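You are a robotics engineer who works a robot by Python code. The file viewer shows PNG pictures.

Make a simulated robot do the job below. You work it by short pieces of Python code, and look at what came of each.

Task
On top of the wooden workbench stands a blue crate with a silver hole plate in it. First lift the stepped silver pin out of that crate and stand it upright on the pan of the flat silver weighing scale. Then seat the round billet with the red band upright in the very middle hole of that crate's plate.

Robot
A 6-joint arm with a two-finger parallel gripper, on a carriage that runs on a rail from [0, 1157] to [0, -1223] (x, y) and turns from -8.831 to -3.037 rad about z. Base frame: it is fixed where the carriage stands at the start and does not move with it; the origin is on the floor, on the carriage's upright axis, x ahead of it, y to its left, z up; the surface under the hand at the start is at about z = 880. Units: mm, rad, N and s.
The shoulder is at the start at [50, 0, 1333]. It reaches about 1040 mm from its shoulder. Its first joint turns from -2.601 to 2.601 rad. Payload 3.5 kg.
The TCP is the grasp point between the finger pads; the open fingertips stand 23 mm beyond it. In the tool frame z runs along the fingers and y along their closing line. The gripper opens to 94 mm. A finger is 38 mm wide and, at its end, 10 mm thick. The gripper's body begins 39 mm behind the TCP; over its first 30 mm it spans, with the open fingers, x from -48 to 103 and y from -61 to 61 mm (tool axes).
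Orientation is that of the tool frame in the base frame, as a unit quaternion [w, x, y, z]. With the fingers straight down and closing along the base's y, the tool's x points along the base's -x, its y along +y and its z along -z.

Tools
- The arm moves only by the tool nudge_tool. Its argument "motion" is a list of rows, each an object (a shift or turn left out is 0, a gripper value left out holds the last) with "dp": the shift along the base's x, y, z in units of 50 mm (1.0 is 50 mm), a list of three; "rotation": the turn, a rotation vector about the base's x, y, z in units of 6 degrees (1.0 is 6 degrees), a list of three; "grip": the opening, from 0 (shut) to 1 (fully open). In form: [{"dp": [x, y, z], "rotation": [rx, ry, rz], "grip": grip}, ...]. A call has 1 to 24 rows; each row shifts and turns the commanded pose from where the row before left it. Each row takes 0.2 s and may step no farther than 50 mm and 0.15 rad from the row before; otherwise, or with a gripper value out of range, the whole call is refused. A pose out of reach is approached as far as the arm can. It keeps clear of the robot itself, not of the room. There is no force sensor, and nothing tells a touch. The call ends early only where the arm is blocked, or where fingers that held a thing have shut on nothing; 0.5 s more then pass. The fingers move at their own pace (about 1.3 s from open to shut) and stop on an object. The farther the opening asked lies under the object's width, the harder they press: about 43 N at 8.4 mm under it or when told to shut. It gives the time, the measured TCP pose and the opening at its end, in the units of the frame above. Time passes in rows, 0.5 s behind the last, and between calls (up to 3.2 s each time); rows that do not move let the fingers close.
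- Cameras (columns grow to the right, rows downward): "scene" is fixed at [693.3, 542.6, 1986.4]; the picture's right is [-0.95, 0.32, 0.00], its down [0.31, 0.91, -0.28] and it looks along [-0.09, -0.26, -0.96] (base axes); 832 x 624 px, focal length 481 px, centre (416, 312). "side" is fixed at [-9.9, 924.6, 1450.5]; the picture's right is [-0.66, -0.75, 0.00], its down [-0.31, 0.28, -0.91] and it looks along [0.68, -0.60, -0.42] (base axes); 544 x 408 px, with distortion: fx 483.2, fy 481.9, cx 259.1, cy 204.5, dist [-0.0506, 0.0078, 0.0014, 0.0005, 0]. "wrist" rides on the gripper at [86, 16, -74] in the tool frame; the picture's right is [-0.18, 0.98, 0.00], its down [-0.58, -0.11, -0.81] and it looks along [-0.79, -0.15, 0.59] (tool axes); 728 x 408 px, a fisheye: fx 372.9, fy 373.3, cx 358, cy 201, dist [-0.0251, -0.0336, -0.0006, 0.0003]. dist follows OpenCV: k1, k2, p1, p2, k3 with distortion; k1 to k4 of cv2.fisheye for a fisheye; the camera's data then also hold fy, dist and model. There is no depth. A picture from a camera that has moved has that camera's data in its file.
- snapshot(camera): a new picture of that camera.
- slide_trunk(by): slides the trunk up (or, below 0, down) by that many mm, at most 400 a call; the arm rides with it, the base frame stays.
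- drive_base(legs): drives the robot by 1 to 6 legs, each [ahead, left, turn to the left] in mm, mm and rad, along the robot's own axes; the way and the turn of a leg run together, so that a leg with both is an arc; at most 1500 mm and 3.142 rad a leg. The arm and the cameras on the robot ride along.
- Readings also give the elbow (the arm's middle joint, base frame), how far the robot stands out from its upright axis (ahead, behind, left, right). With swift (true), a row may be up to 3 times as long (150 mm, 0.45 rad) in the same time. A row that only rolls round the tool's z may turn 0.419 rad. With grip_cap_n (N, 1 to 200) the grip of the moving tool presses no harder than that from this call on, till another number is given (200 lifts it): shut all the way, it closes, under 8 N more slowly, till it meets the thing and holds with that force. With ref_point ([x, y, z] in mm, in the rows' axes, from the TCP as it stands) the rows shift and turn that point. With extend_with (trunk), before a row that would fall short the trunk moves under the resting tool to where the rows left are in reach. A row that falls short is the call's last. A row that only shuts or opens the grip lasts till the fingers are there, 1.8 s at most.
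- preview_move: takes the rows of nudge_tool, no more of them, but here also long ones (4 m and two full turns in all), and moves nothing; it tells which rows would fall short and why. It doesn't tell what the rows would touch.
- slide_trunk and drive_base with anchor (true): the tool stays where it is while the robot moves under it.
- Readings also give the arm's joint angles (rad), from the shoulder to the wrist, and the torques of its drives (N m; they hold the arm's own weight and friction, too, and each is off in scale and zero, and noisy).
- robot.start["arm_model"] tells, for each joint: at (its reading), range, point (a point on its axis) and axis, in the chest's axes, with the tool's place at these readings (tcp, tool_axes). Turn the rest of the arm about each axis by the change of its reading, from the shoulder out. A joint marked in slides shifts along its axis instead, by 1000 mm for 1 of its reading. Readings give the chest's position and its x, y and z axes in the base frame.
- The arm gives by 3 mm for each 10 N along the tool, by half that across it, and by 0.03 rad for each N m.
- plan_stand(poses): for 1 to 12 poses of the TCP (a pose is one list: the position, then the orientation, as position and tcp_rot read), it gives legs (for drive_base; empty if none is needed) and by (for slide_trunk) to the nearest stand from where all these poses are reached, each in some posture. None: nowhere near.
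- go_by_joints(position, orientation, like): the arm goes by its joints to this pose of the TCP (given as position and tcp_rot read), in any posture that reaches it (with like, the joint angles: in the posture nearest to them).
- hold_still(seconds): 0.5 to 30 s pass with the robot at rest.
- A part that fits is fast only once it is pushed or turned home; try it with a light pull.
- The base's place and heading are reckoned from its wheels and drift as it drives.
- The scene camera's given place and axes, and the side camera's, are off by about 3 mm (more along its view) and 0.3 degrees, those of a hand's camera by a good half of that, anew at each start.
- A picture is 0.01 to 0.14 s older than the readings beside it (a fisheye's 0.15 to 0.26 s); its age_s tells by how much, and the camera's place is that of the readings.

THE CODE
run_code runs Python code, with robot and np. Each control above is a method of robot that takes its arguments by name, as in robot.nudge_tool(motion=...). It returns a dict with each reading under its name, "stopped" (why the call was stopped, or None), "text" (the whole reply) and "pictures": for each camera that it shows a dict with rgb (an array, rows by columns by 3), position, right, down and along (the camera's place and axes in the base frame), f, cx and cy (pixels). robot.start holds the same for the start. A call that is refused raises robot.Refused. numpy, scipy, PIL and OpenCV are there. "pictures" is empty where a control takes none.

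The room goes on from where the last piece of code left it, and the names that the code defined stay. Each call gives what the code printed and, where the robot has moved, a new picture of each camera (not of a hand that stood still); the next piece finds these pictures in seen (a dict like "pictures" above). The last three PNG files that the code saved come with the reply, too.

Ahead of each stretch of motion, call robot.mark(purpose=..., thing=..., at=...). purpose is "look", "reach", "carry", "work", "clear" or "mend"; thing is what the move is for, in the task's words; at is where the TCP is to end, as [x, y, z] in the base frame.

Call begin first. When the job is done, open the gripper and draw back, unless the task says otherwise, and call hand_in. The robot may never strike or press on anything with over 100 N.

Request:
begin()

```text
The code runs in /workdir/runs/start0.
time_s: 0.0
position: [561.8, 278.0, 1162.0]
tcp_rot: [-0.001, 0.0, 1.0, 0.0]
width: 93.9
joint angles: [-0.499, 0.0, 0.094, 0.087, 0.0, -1.571, 0.499]
joint torques: [-0.07, 0.07, -0.13, -0.02, 0.02, -0.03, 0.01]
elbow: [475.3, 232.7, 1332.9]
trunk travel left (down, up): [-858.0, 112.0]
robot x, y, heading: [-3.1, 1.8, 0.002]
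stands out: [611.0, 219.0, 1367.0, 1433.0]
chest position: [-0.6, 0.5, 1334.0]
chest axes: [[1.0, 0.0, 0.0], [0.0, 1.0, 0.0], [0.0, 0.0, 1.0]]
at 0 s; pictures: scene, wrist, side
```

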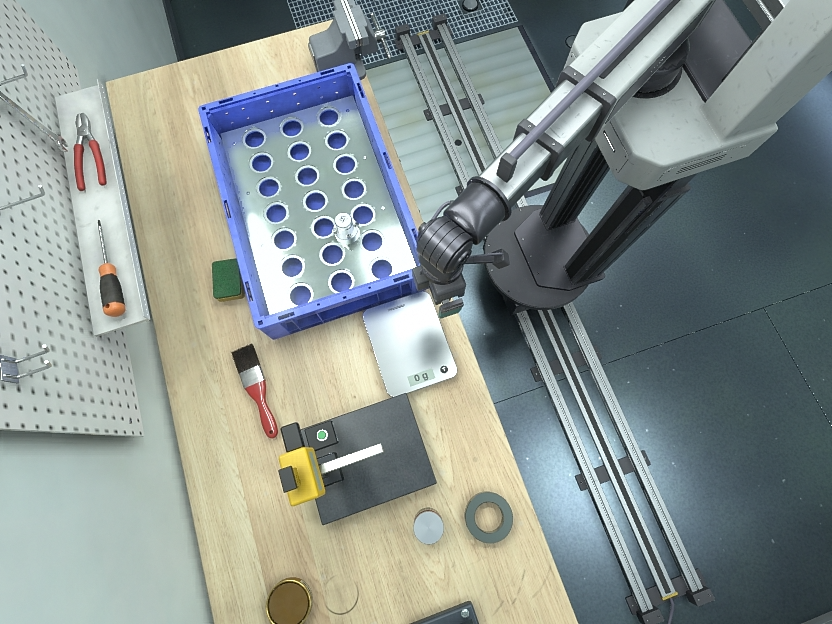

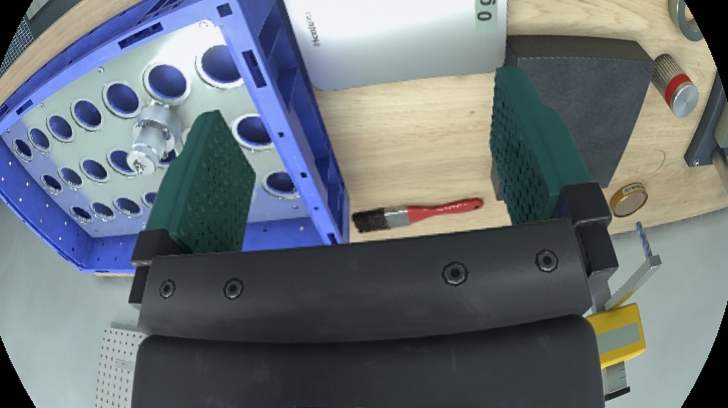

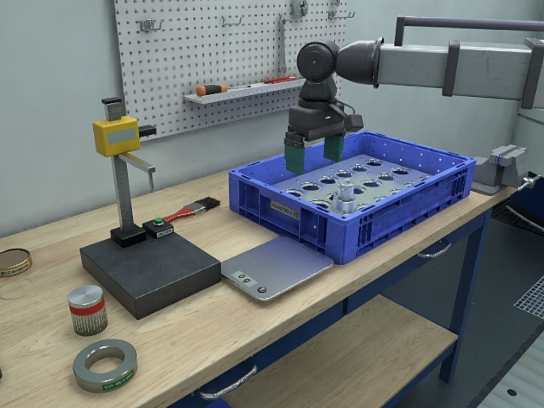

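```python
import json
from PIL import Image
s=robot.start
for k,v in s.items():
    if k!='pictures': print(k, v)
for c,p in s['pictures'].items():
    print(c,{k:(v if k!='rgb' else v.shape) for k,v in p.items()})
def crop(p,box,sc,name):
    im=Image.fromarray(p['rgb']).crop(box)
    im=im.resize((im.width*sc,im.height*sc),Image.LANCZOS)
    im.save(name)
P=s['pictures']
crop(P['scene'],(190,50,470,410),4,'a.png')
crop(P['side'],(210,110,490,310),5,'b.png')
crop(P['wrist'],(0,0,364,280),4,'c.png')
```

```text
stopped None
text time_s: 0.0
position: [561.8, 278.0, 1162.0]
tcp_rot: [-0.001, 0.0, 1.0, 0.0]
width: 93.9
joint angles: [-0.499, 0.0, 0.094, 0.087, 0.0, -1.571, 0.499]
joint torques: [-0.07, 0.07, -0.13, -0.02, 0.02, -0.03, 0.01]
elbow: [475.3, 232.7, 1332.9]
trunk travel left (down, up): [-858.0, 112.0]
robot x, y, heading: [-3.1, 1.8, 0.002]
stands out: [611.0, 219.0, 1367.0, 1433.0]
chest position: [-0.6, 0.5, 1334.0]
chest axes: [[1.0, 0.0, 0.0], [0.0, 1.0, 0.0], [0.0, 0.0, 1.0]]
time_s 0.0
position [561.8, 278.0, 1162.0]
tcp_rot [-0.001, 0.0, 1.0, 0.0]
width 93.9
joint angles [-0.499, 0.0, 0.094, 0.087, 0.0, -1.571, 0.499]
joint torques [-0.07, 0.07, -0.13, -0.02, 0.02, -0.03, 0.01]
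elbow [475.3, 232.7, 1332.9]
trunk travel left (down, up) [-858.0, 112.0]
robot x, y, heading [-3.1, 1.8, 0.002]
stands out [611.0, 219.0, 1367.0, 1433.0]
chest position [-0.6, 0.5, 1334.0]
chest axes [[1.0, 0.0, 0.0], [0.0, 1.0, 0.0], [0.0, 0.0, 1.0]]
arm_model {'at': [-0.49951, 0.0, 0.09442, 0.08744, 0.0, -1.57027, 0.49934], 'range': [[-2.56563, 2.56563], [0.0, 0.0], [0.0, 0.24435], [0.0, 0.24435], [-2.86234, 2.86234], [-2.00713, 2.00713], [-3.00197, 3.00197]], 'point': [[50.0, 0.0, -110.0], [50.0, 0.0, 0.0], [378.8, 179.4, 0.0], [473.1, 230.8, 0.0], [473.1, 230.8, 0.0], [560.9, 278.7, 0.0], [560.9, 278.7, -65.0]], 'axis': [[0.0, 0.0, -1.0], [0.0, 0.0, 0.0], [0.8779, 0.4789, 0.0], [0.8779, 0.4789, 0.0], [0.8779, 0.4789, 0.0], [0.4789, -0.8779, 0.0], [0.0004, 0.0003, -1.0]], 'slides': [False, False, True, True, False, False, False], 'tcp': [560.9, 278.8, -172.0], 'tool_axes': [[-1.0, 0.0, -0.0004], [0.0, 1.0, 0.0003], [0.0004, 0.0003, -1.0]]}
scene {'position': array([ 693.3,  542.6, 1986.4]), 'right': array([-0.9463,  0.3233,  0.    ]), 'down': array([ 0.3107,  0.9093, -0.277 ]), 'along': array([-0.0896, -0.2621, -0.9609]), 'f': 481.2, 'cx': 416.0, 'cy': 312.0, 'age_s': 0.105, 'rgb': (624, 832, 3)}
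wrist {'position': array([ 474.5,  294.3, 1234.9]), 'right': array([ 0.1829,  0.9831, -0.001 ]), 'down': array([ 0.5807, -0.1072,  0.8071]), 'along': array([ 0.7934, -0.1482, -0.5904]), 'f': 372.9, 'cx': 358.0, 'cy': 201.0, 'fy': 373.3, 'dist': array([-0.0251, -0.0336, -0.0006,  0.0003]), 'model': 'fisheye', 'age_s': 0.248, 'rgb': (408, 728, 3)}
side {'position': array([  -9.9,  924.6, 1450.5]), 'right': array([-0.663 , -0.7486,  0.    ]), 'down': array([-0.3148,  0.2788, -0.9073]), 'along': array([ 0.6792, -0.6015, -0.4205]), 'f': 483.2, 'cx': 259.1, 'cy': 204.5, 'fy': 481.9, 'dist': array([-0.0506,  0.0078,  0.0014,  0.0005,  0.    ]), 'model': 'radial', 'age_s': 0.11, 'rgb': (408, 544, 3)}
at 0 s; pictures: a.png, b.png, c.png
```

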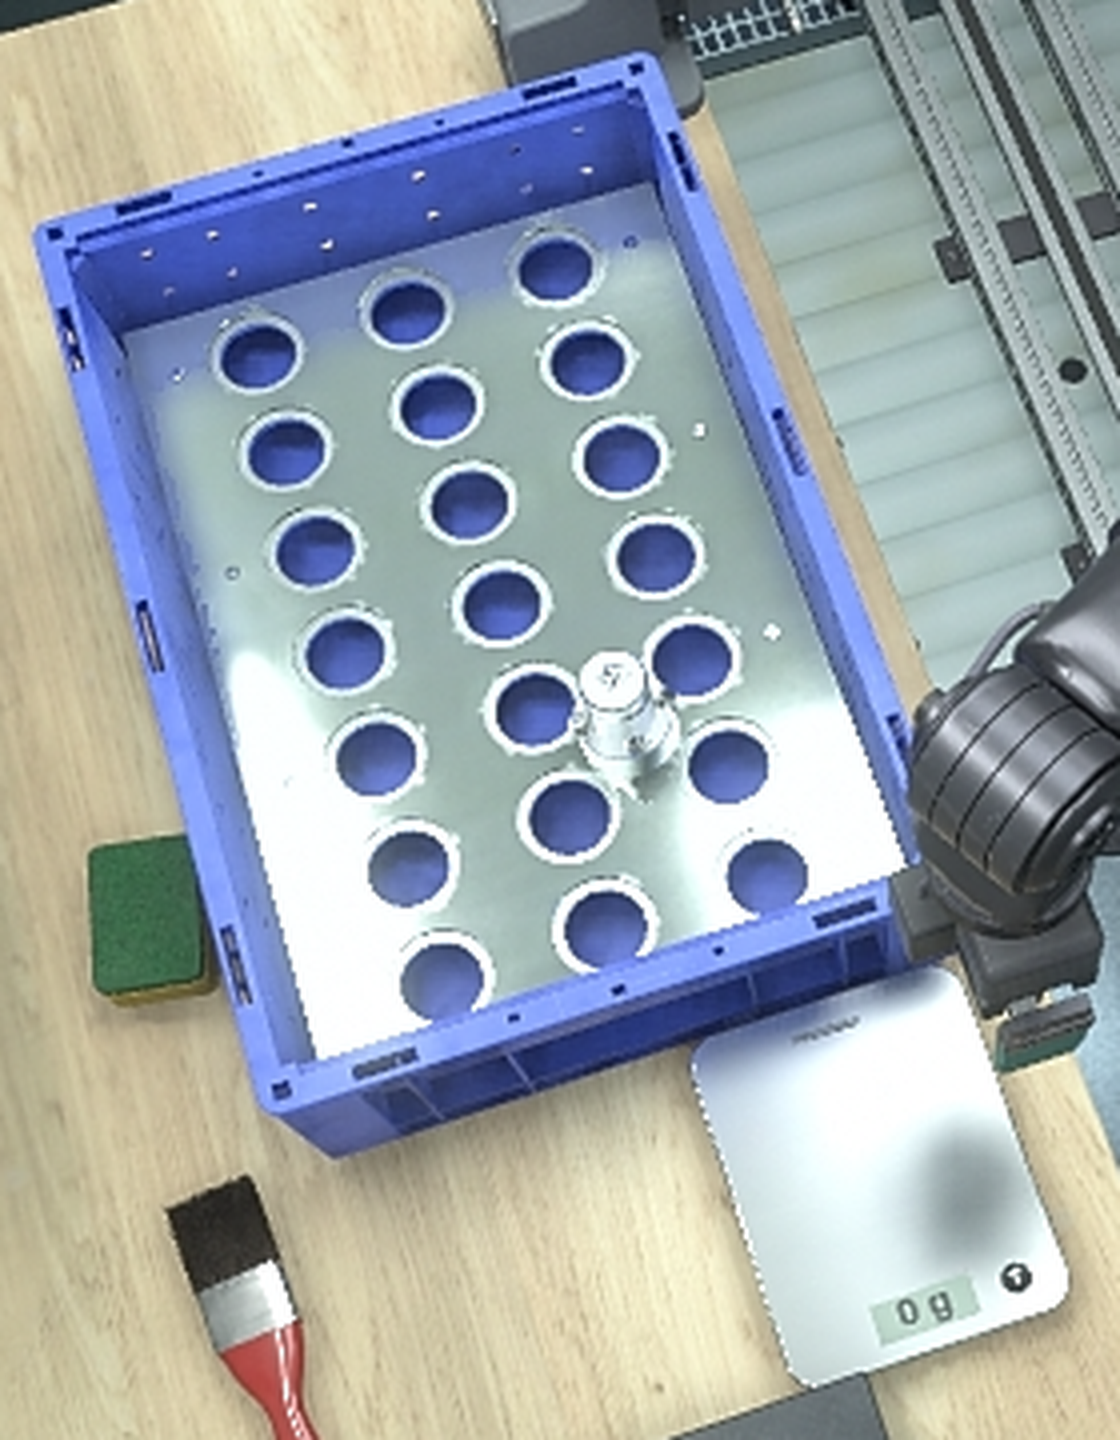

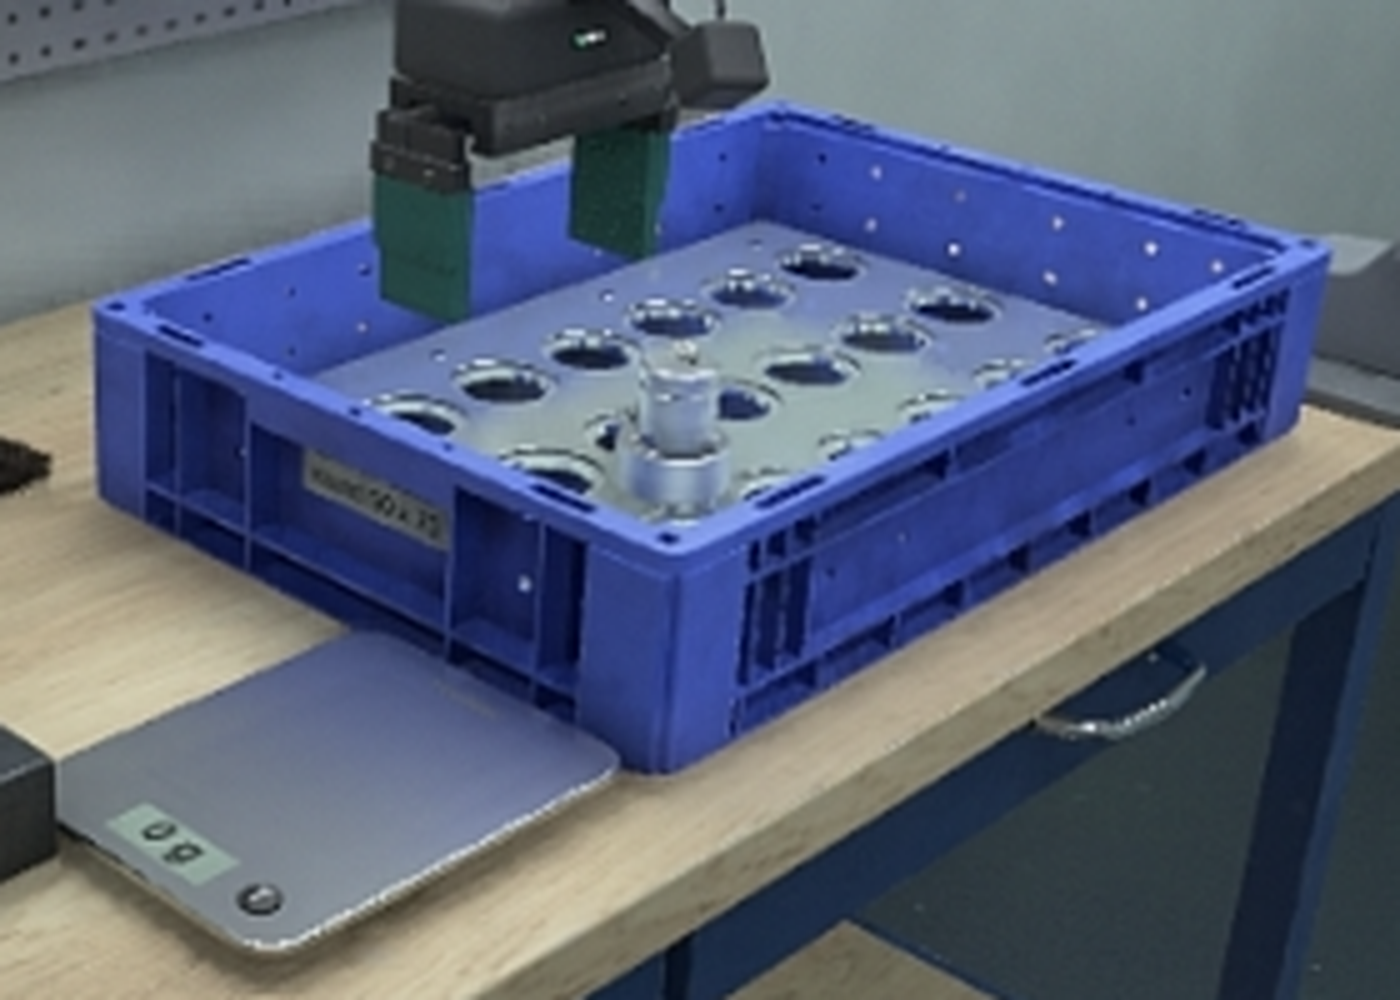

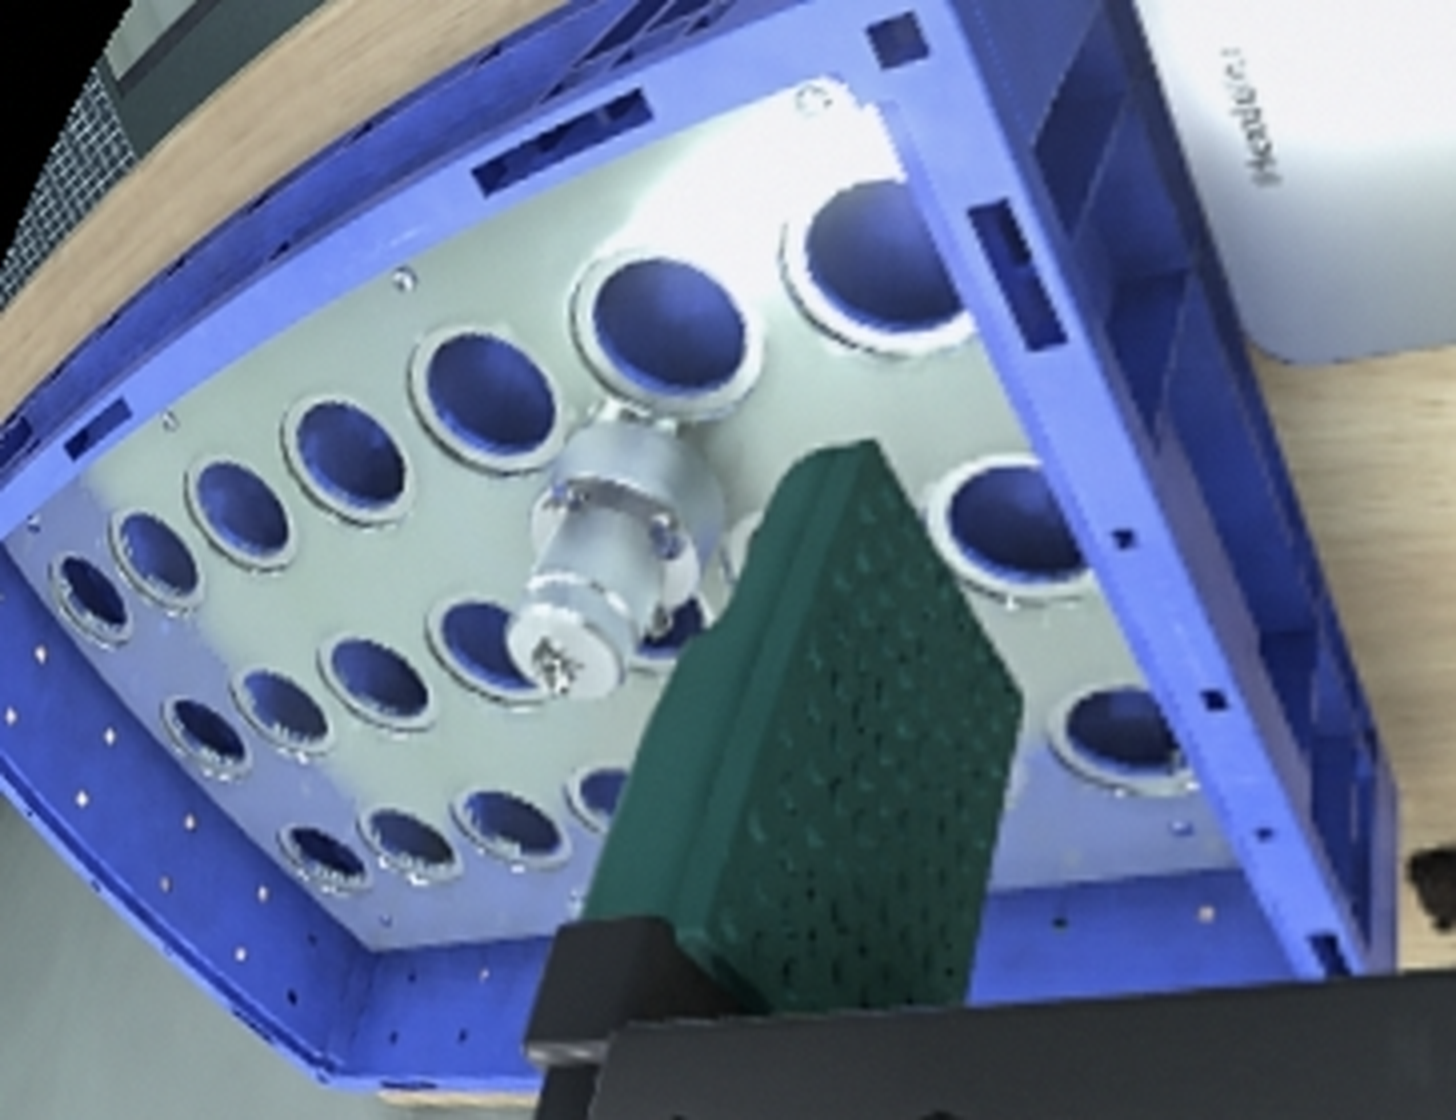

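```python
import cv2
from scipy.optimize import least_squares
from scipy.spatial.transform import Rotation as Rot
from PIL import ImageDraw
def camR(p):
    R=np.array([p['right'],p['down'],p['along']],float)
    u,_,vt=np.linalg.svd(R); return u@vt
def K(p): return np.array([[p['f'],0,p['cx']],[0,p.get('fy',p['f']),p['cy']],[0,0,1.]])
def proj(p,X):
    X=np.atleast_2d(np.array(X,float)); c=(X-p['position'])@camR(p).T
    m=p.get('model')
    if m=='fisheye':
        r=np.hypot(c[:,0],c[:,1]); th=np.arctan2(r,c[:,2]); k=p['dist']
        td=th*(1+k[0]*th**2+k[1]*th**4+k[2]*th**6+k[3]*th**8)
        s=td/np.maximum(r,1e-9)
        return np.c_[p['f']*c[:,0]*s+p['cx'],p['fy']*c[:,1]*s+p['cy']]
    d=np.array(p['dist'],float) if m=='radial' else np.zeros(5)
    uv,_=cv2.projectPoints(c.reshape(-1,1,3),np.zeros(3),np.zeros(3),K(p),d)
    return uv.reshape(-1,2)
def ray(p,uv):
    uv=np.array(uv,float); m=p.get('model')
    if m=='fisheye':
        x=(uv[0]-p['cx'])/p['f']; y=(uv[1]-p['cy'])/p['fy']; td=np.hypot(x,y); th=td;k=p['dist']
        for i in range(30):
            f=th*(1+k[0]*th**2+k[1]*th**4+k[2]*th**6+k[3]*th**8)-td
            th-=f/(1+3*k[0]*th**2+5*k[1]*th**4+7*k[2]*th**6+9*k[3]*th**8)
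        c=np.array([x/td*np.sin(th),y/td*np.sin(th),np.cos(th)])
    else:
        d=np.array(p['dist'],float) if m=='radial' else np.zeros(5)
        xy=cv2.undistortPoints(uv.reshape(1,1,2),K(p),d).ravel(); c=np.array([xy[0],xy[1],1.])
    c=camR(p).T@c; return c/np.linalg.norm(c)
def onz(p,uv,z):
    d=ray(p,uv); o=np.array(p['position'],float); return o+d*(z-o[2])/d[2]
def tri(obs):
    A=np.zeros((3,3));b=np.zeros(3)
    for p,uv in obs:
        d=ray(p,uv);M=np.eye(3)-np.outer(d,d);A+=M;b+=M@p['position']
    X=np.linalg.solve(A,b)
    return X,[np.round(proj(p,X)[0]-uv,1) for p,uv in obs]
def zoom(p,box,sc,name,marks=None,curves=None,grid=10):
    im=Image.fromarray(p['rgb']).crop(box)
    im=im.resize((im.width*sc,im.height*sc),Image.BICUBIC)
    d=ImageDraw.Draw(im)
    T=lambda u,v:((u-box[0]+.5)*sc,(v-box[1]+.5)*sc)
    if grid:
        for u in range((box[0]//grid+1)*grid,box[2],grid):
            x,_=T(u,0); d.line([(x,0),(x,8)],fill='red'); d.text((x-8,10),str(u),fill='red')
        for v in range((box[1]//grid+1)*grid,box[3],grid):
            _,y=T(0,v); d.line([(0,y),(8,y)],fill='red'); d.text((10,y-5),str(v),fill='red')
    for m in (marks if marks is not None else []):
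        x,y=T(*m); d.line([(x-5,y),(x+5,y)],fill='red'); d.line([(x,y-5),(x,y+5)],fill='red')
    for c in (curves or []):
        for q in c:
            x,y=T(*q); d.ellipse([x-1,y-1,x+1,y+1],fill=(255,0,255))
    im.save(name)
def circ(c,r,n=48):
    a=np.linspace(0,2*np.pi,n,endpoint=False); return np.c_[c[0]+r*np.cos(a),c[1]+r*np.sin(a),np.full(n,c[2])]
np.set_printoptions(precision=2,suppress=True)
zoom(P['scene'],(300,180,390,270),12,'a.png')
zoom(P['side'],(315,165,385,230),14,'b.png')
zoom(P['side'],(50,270,150,400),9,'c.png')
```

```text
at 0 s; pictures: a.png, b.png, c.png
```

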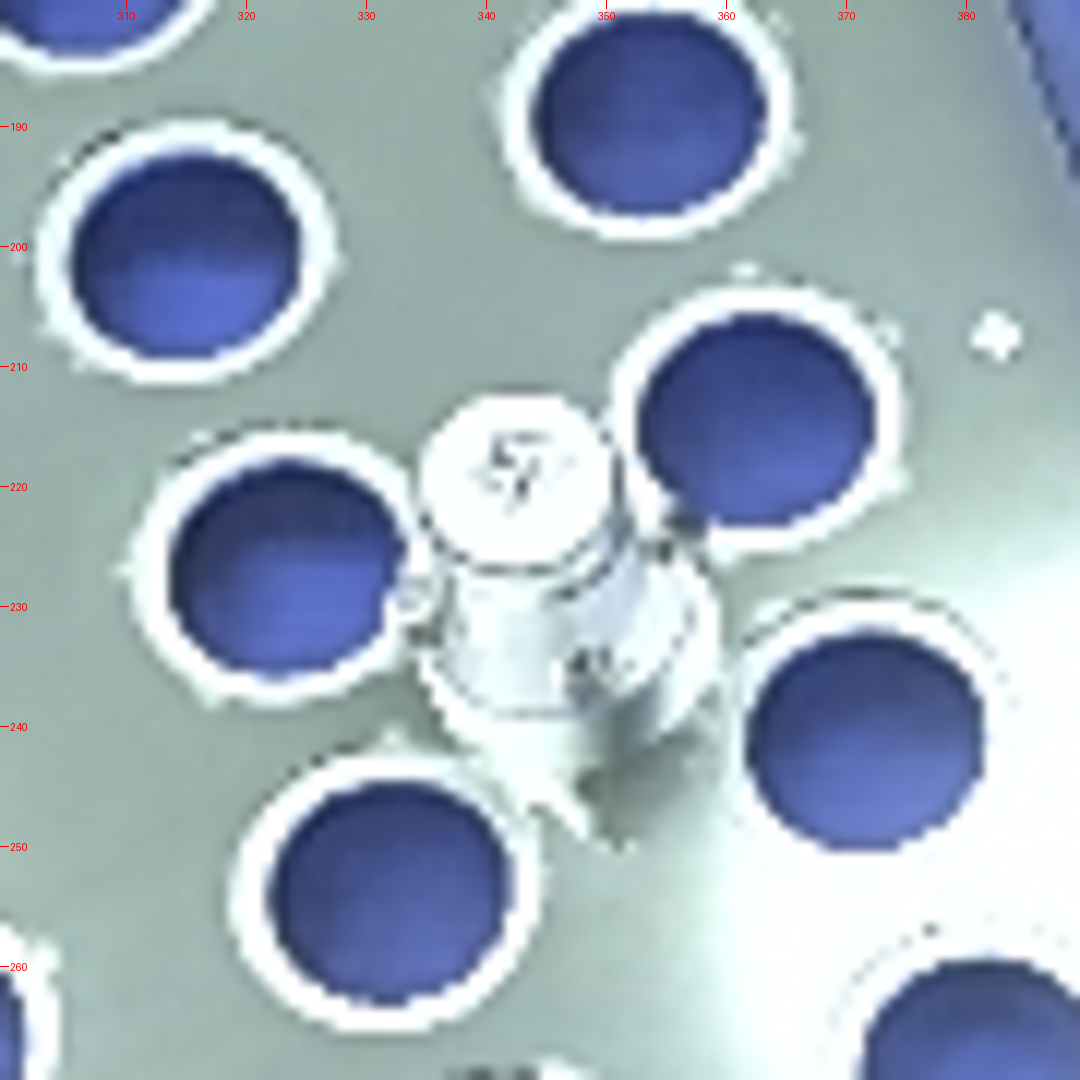

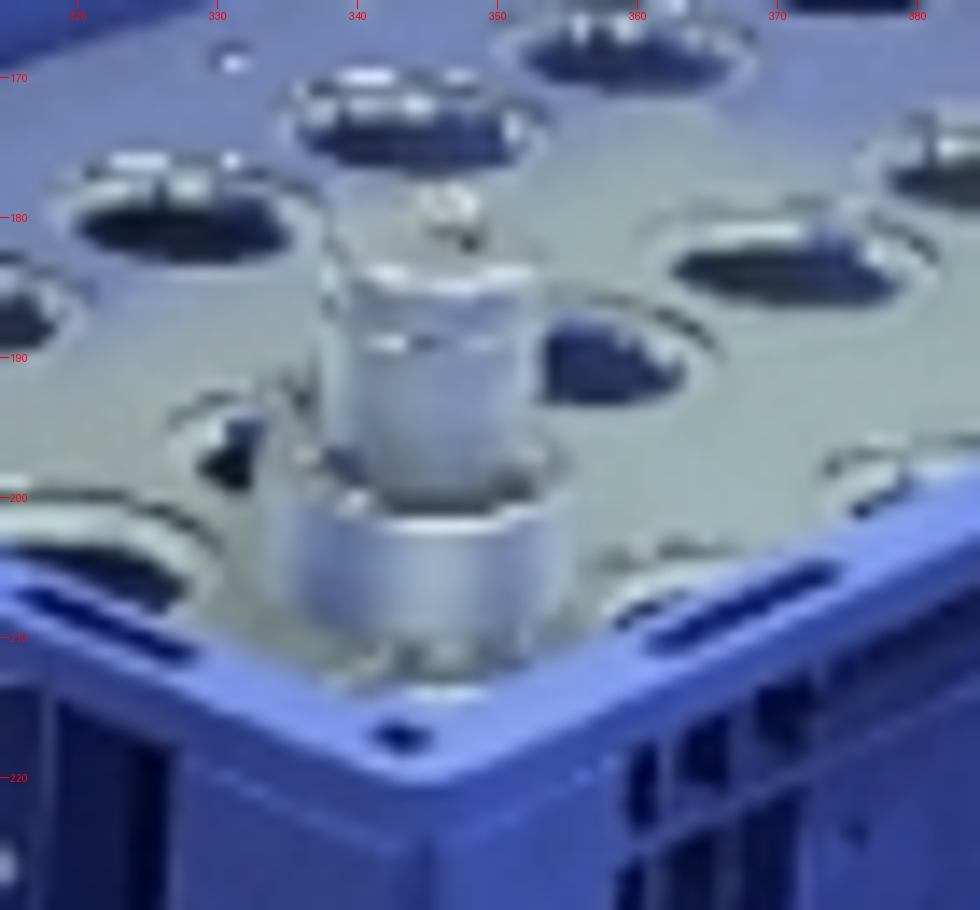

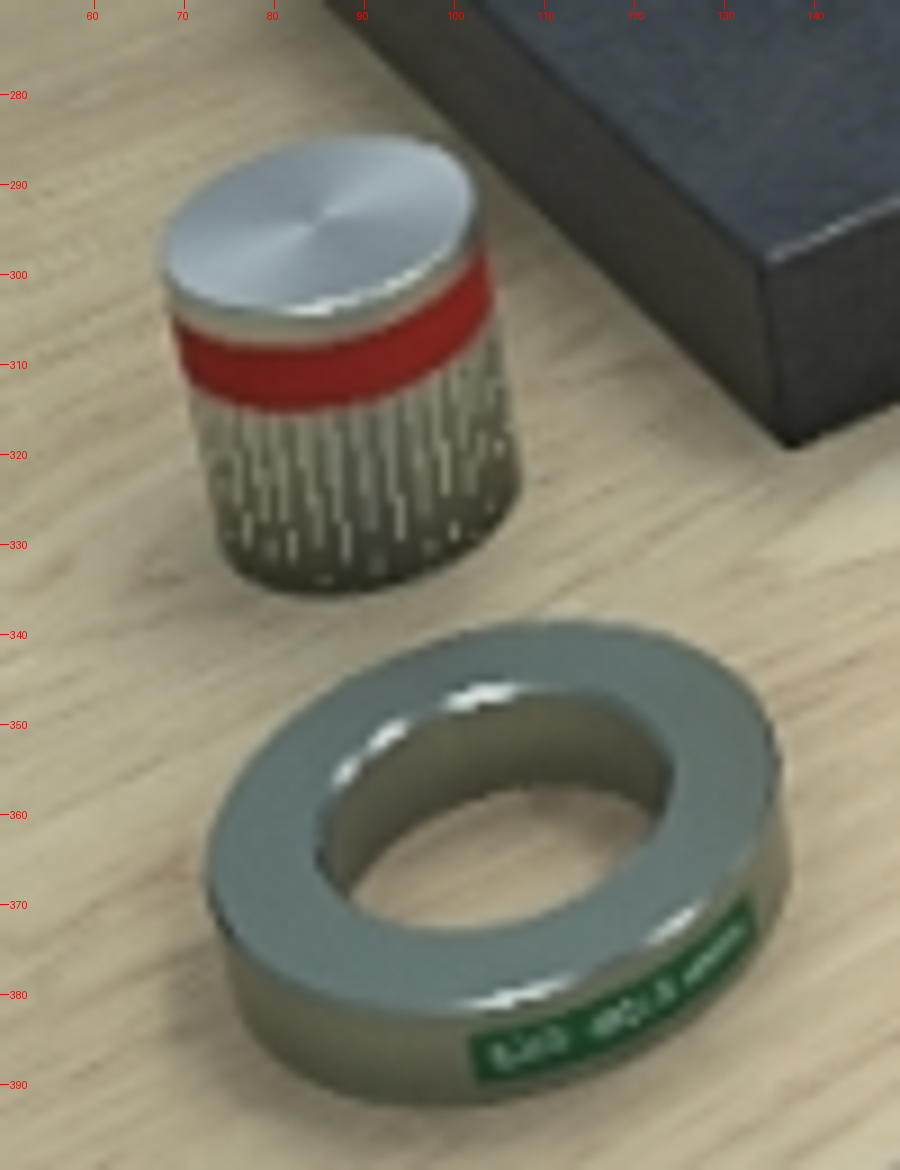

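```python
zoom(P['scene'],(395,490,465,560),14,'a.png')
zoom(P['wrist'],(100,80,200,190),10,'b.png')
zoom(P['wrist'],(635,40,715,130),11,'c.png')
```

```text
at 0 s; pictures: a.png, b.png, c.png
```

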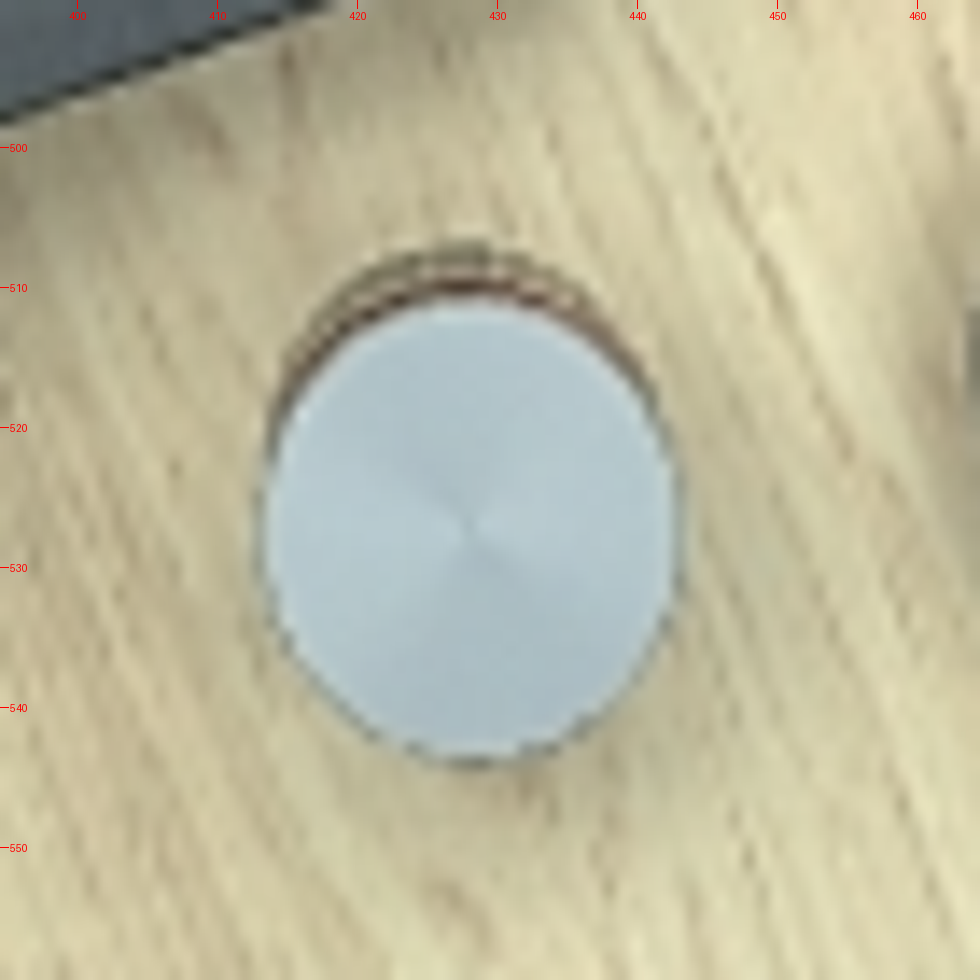

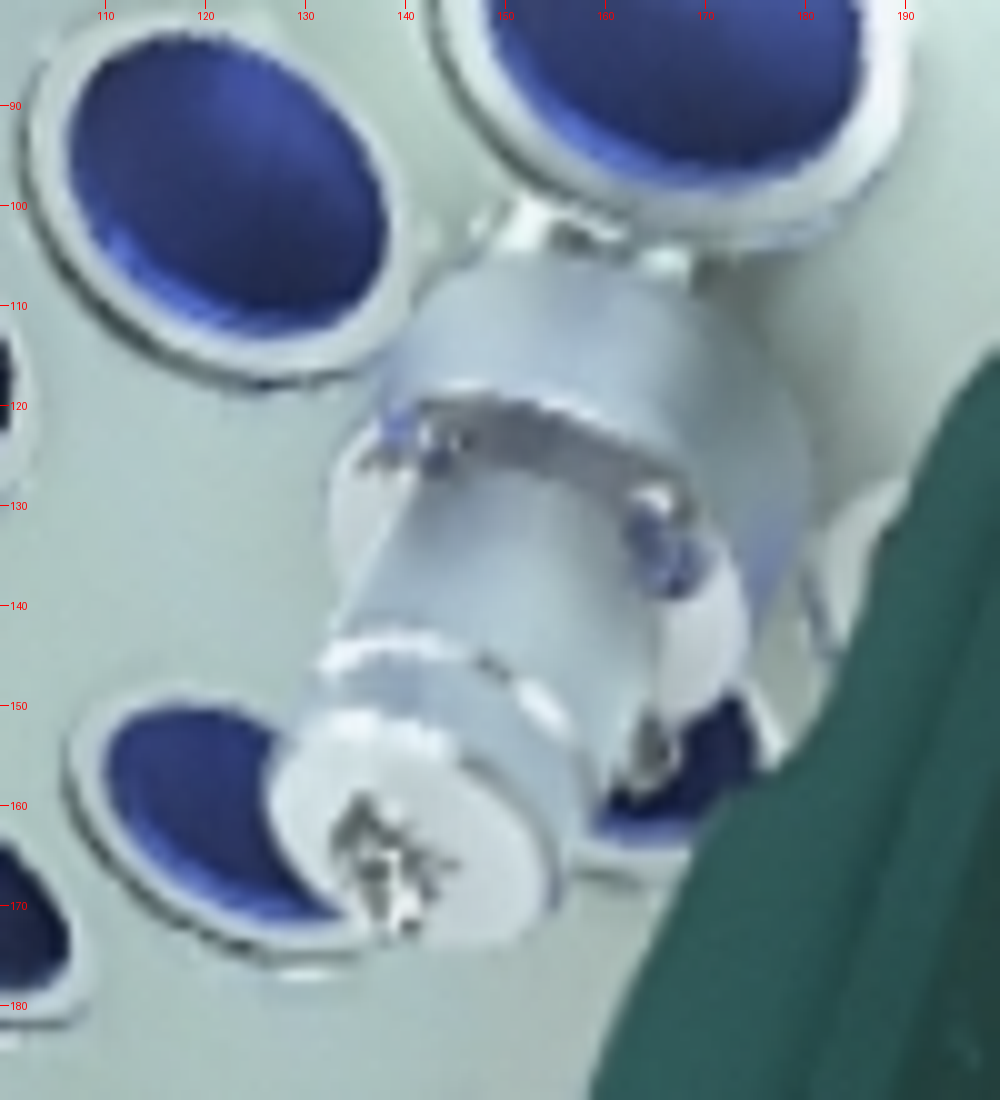

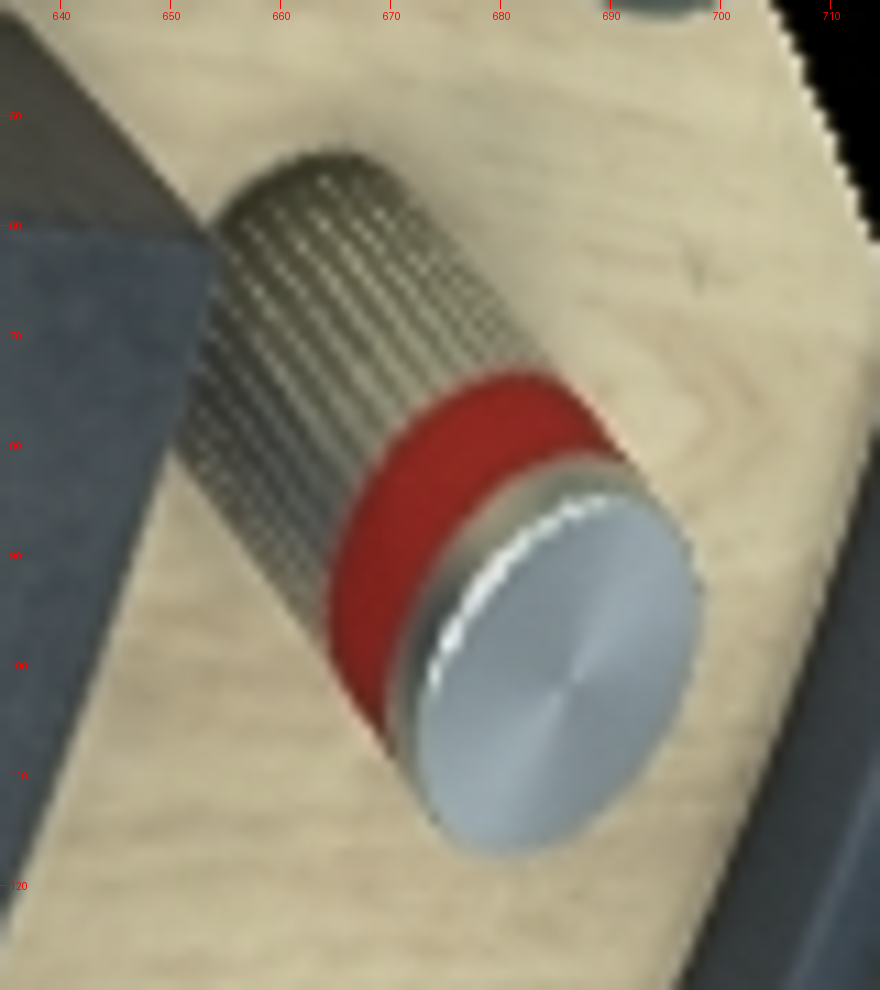

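```python
sc_,si_,wr_=P['scene'],P['side'],P['wrist']
print('billet',tri([(sc_,(428.1,527.3)),(si_,(85.0,294.3)),(wr_,(686,101.3))]))
print('billet',tri([(sc_,(428.1,527.3)),(si_,(85.0,294.3))]))
print('pin',tri([(sc_,(342.6,219.5)),(si_,(345.5,181.8)),(wr_,(140.5,163.5))]))
print('pin',tri([(sc_,(342.6,219.5)),(si_,(345.5,181.8))]))
# crate corner hole (near scale, robot side)
print('corner',tri([(si_,(342.9,217.1)),(wr_,(897/4-.5,40/4-.5))]))
print('corner far',tri([(si_,(210+115/5-.5,110+305/5-.5)),(sc_,(190+281/4-.5,50+1089/4-.5))]))
print('corner 3',tri([(si_,(210+1308/5-.5,110+243/5-.5)),(sc_,(190+637/4-.5,50+67/4-.5))]))
print('corner 4',tri([(si_,(210+778/5-.5,110+106/5-.5)),(sc_,(190+55/4-.5,50+233/4-.5))]))
print('button',tri([(si_,(210+259/5-.5,110+899/5-.5)),(sc_,(190+1016/4-.5,50+1277/4-.5))]))
# holes
rgb=sc_['rgb'].astype(float)
m=((rgb[...,2]-rgb[...,0]>35)&(rgb[...,1]<170)).astype(np.uint8)
n,lab,st,cen=cv2.connectedComponentsWithStats(m,connectivity=4)
H=[(cen[i],st[i,4]) for i in range(1,n) if 150<st[i,4]<400 and 230<cen[i][0]<400 and 100<cen[i][1]<310]
for c,a in H: print(c,a,onz(sc_,c,930))
zoom(P['scene'],(345,275,475,410),8,'a.png')
zoom(P['side'],(205,220,345,315),9,'b.png')
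zoom(P['side'],(262,192,310,226),22,'c.png')
```

```text
billet (array([720.16, 688.28, 948.03]), [array([-1.2,  0.1]), array([0.8, 0.5]), array([ 1.2, -0.2])])
billet (array([718.1 , 689.33, 950.69]), [array([-0. ,  0.5]), array([ 0.5, -0. ])])
pin (array([689.09,  11.13, 991.61]), [array([-0.3,  0.7]), array([ 1. , -0.3]), array([ 0.7, -0.1])])
pin (array([689.25,  11.49, 991.47]), [array([-0.3,  0.9]), array([ 0.8, -0.3])])
corner (array([555.88, 184.95, 997.43]), [array([0.7, 0. ]), array([1.7, 1. ])])
corner far (array([923.15, 188.53, 999.59]), [array([ 0.8, -0.2]), array([-0.3,  1. ])])
corner 3 (array([ 555.34, -384.39,  999.61]), [array([ 0.8, -0.4]), array([-0.4,  0.9])])
corner 4 (array([ 925.36, -380.72,  999.07]), [array([ 0.8, -0.3]), array([-0.4,  1.1])])
button (array([577.68, 395.44, 900.41]), [array([ 1.2, -0.2]), array([-0.3,  1. ])])
[253.98 138.46] 251 [ 836.85 -314.89  930.  ]
[336.43 140.15] 241 [ 639.32 -242.13  930.  ]
[299.04 151.28] 249 [ 737.91 -241.33  930.  ]
[260.96 162.62] 255 [ 836.83 -240.47  930.  ]
[345.   164.14] 250 [ 638.52 -168.14  930.  ]
[306.92 175.77] 257 [ 737.58 -167.06  930.  ]
[268.33 187.29] 270 [ 836.25 -166.7   930.  ]
[353.69 189.03] 263 [638.19 -93.95 930.  ]
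[314.96 200.99] 265 [737.41 -93.09 930.  ]
[275.87 212.89] 276 [835.91 -92.68 930.  ]
[362.57 214.73] 281 [638.09 -19.87 930.  ]
[323.48 226.9 ] 275 [736.66 -19.34 930.  ]
[283.89 239.25] 279 [834.98 -18.73 930.  ]
[371.54 241.27] 291 [638.41  53.97 930.  ]
[332.24 253.82] 300 [736.11  54.69 930.  ]
[292.34 267.06] 261 [834.06  56.66 930.  ]
at 0 s; pictures: a.png, b.png, c.png
```

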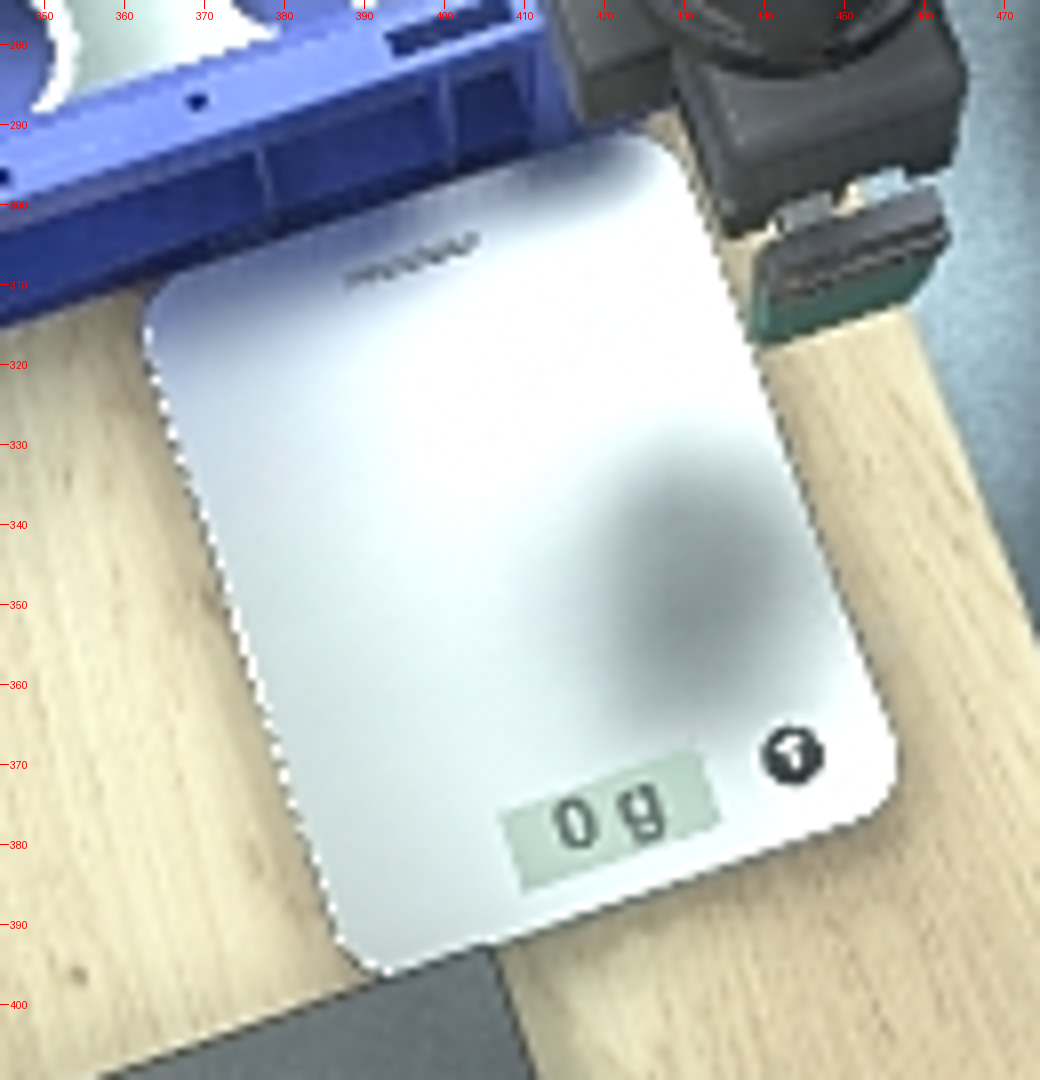

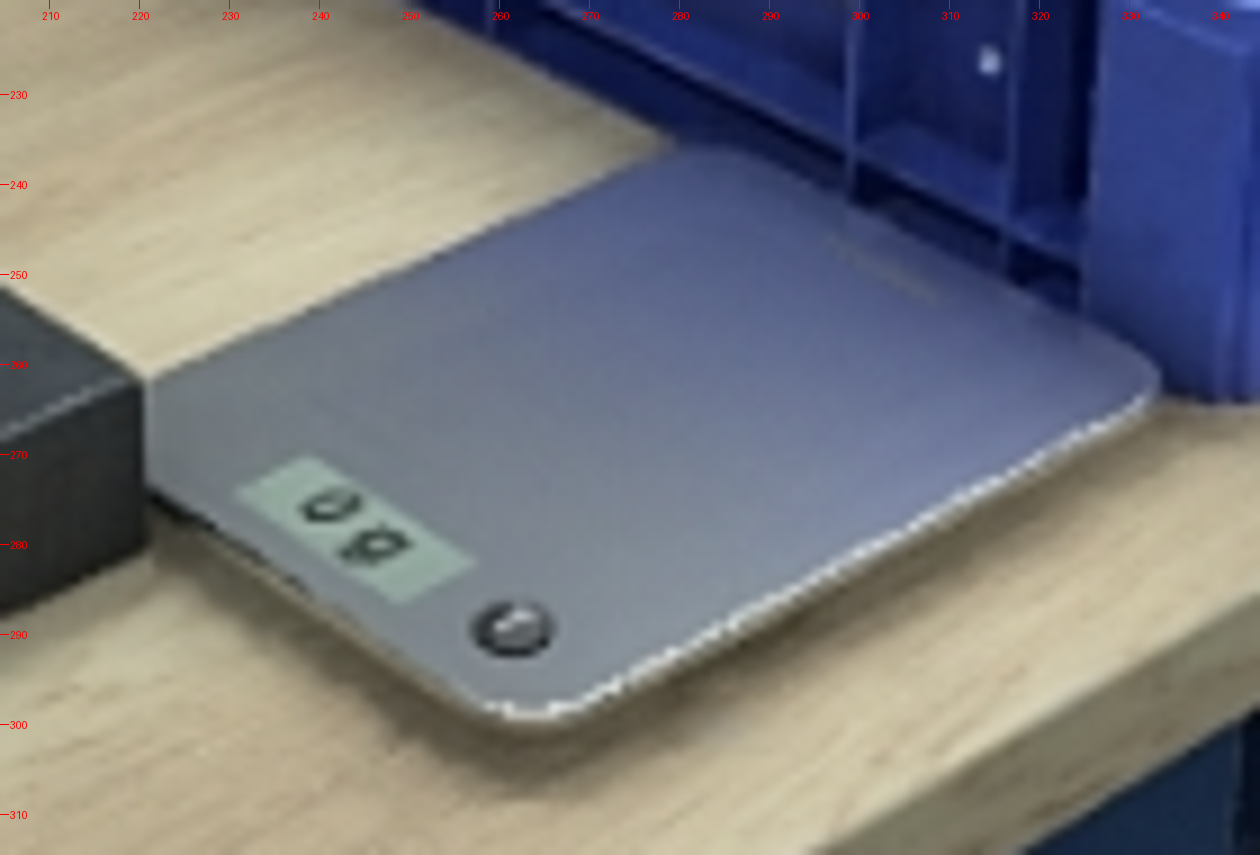

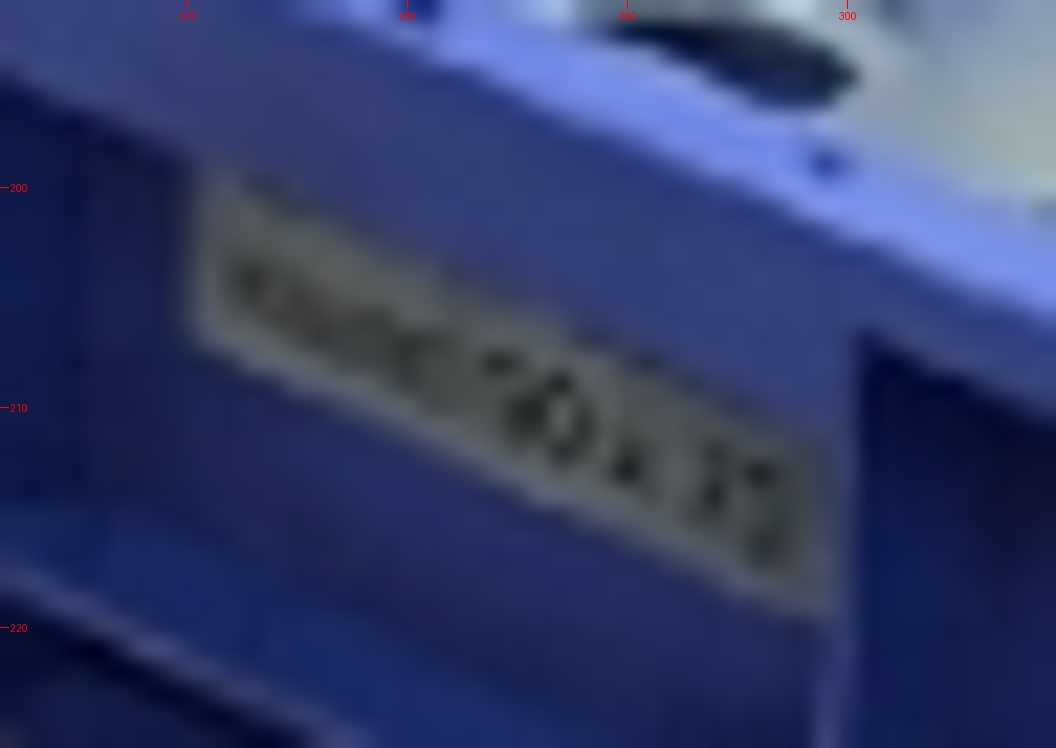

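```python
def ortho(p,z,xr,yr,res=0.25):
    xs=np.arange(xr[0],xr[1],res); ys=np.arange(yr[0],yr[1],res)
    # picture: up = +x, left = +y
    Y,X=np.meshgrid(ys[::-1],xs[::-1])
    uv=proj(p,np.c_[X.ravel(),Y.ravel(),np.full(X.size,z)]).astype(np.float32)
    im=cv2.remap(p['rgb'],uv[:,0].reshape(X.shape),uv[:,1].reshape(X.shape),cv2.INTER_CUBIC)
    im=Image.fromarray(im); d=ImageDraw.Draw(im)
    st=10 if res<0.4 else 50
    for x in range(int(xr[0]//st+1)*st,int(xr[1]),st):
        r=(xs[-1]-x)/res; d.line([(0,r),(6,r)],fill='red'); d.text((8,r-5),str(x),fill='red')
    for y in range(int(yr[0]//st+1)*st,int(yr[1]),st):
        c=(ys[-1]-y)/res; d.line([(c,0),(c,6)],fill='red'); d.text((c-8,8),str(y),fill='red')
    return np.array(im)
Image.fromarray(np.hstack([ortho(p,949,(670,770),(640,740),.2) for p in (sc_,si_,wr_)])).save('a.png')
Image.fromarray(np.hstack([ortho(p,925,(580,900),(-150,110),.5) for p in (sc_,si_,wr_)])).save('b.png')
Image.fromarray(sc_['rgb']).resize((1664,1248),Image.BICUBIC).save('c.png')
```

```text
at 0 s; pictures: a.png, b.png, c.png
```

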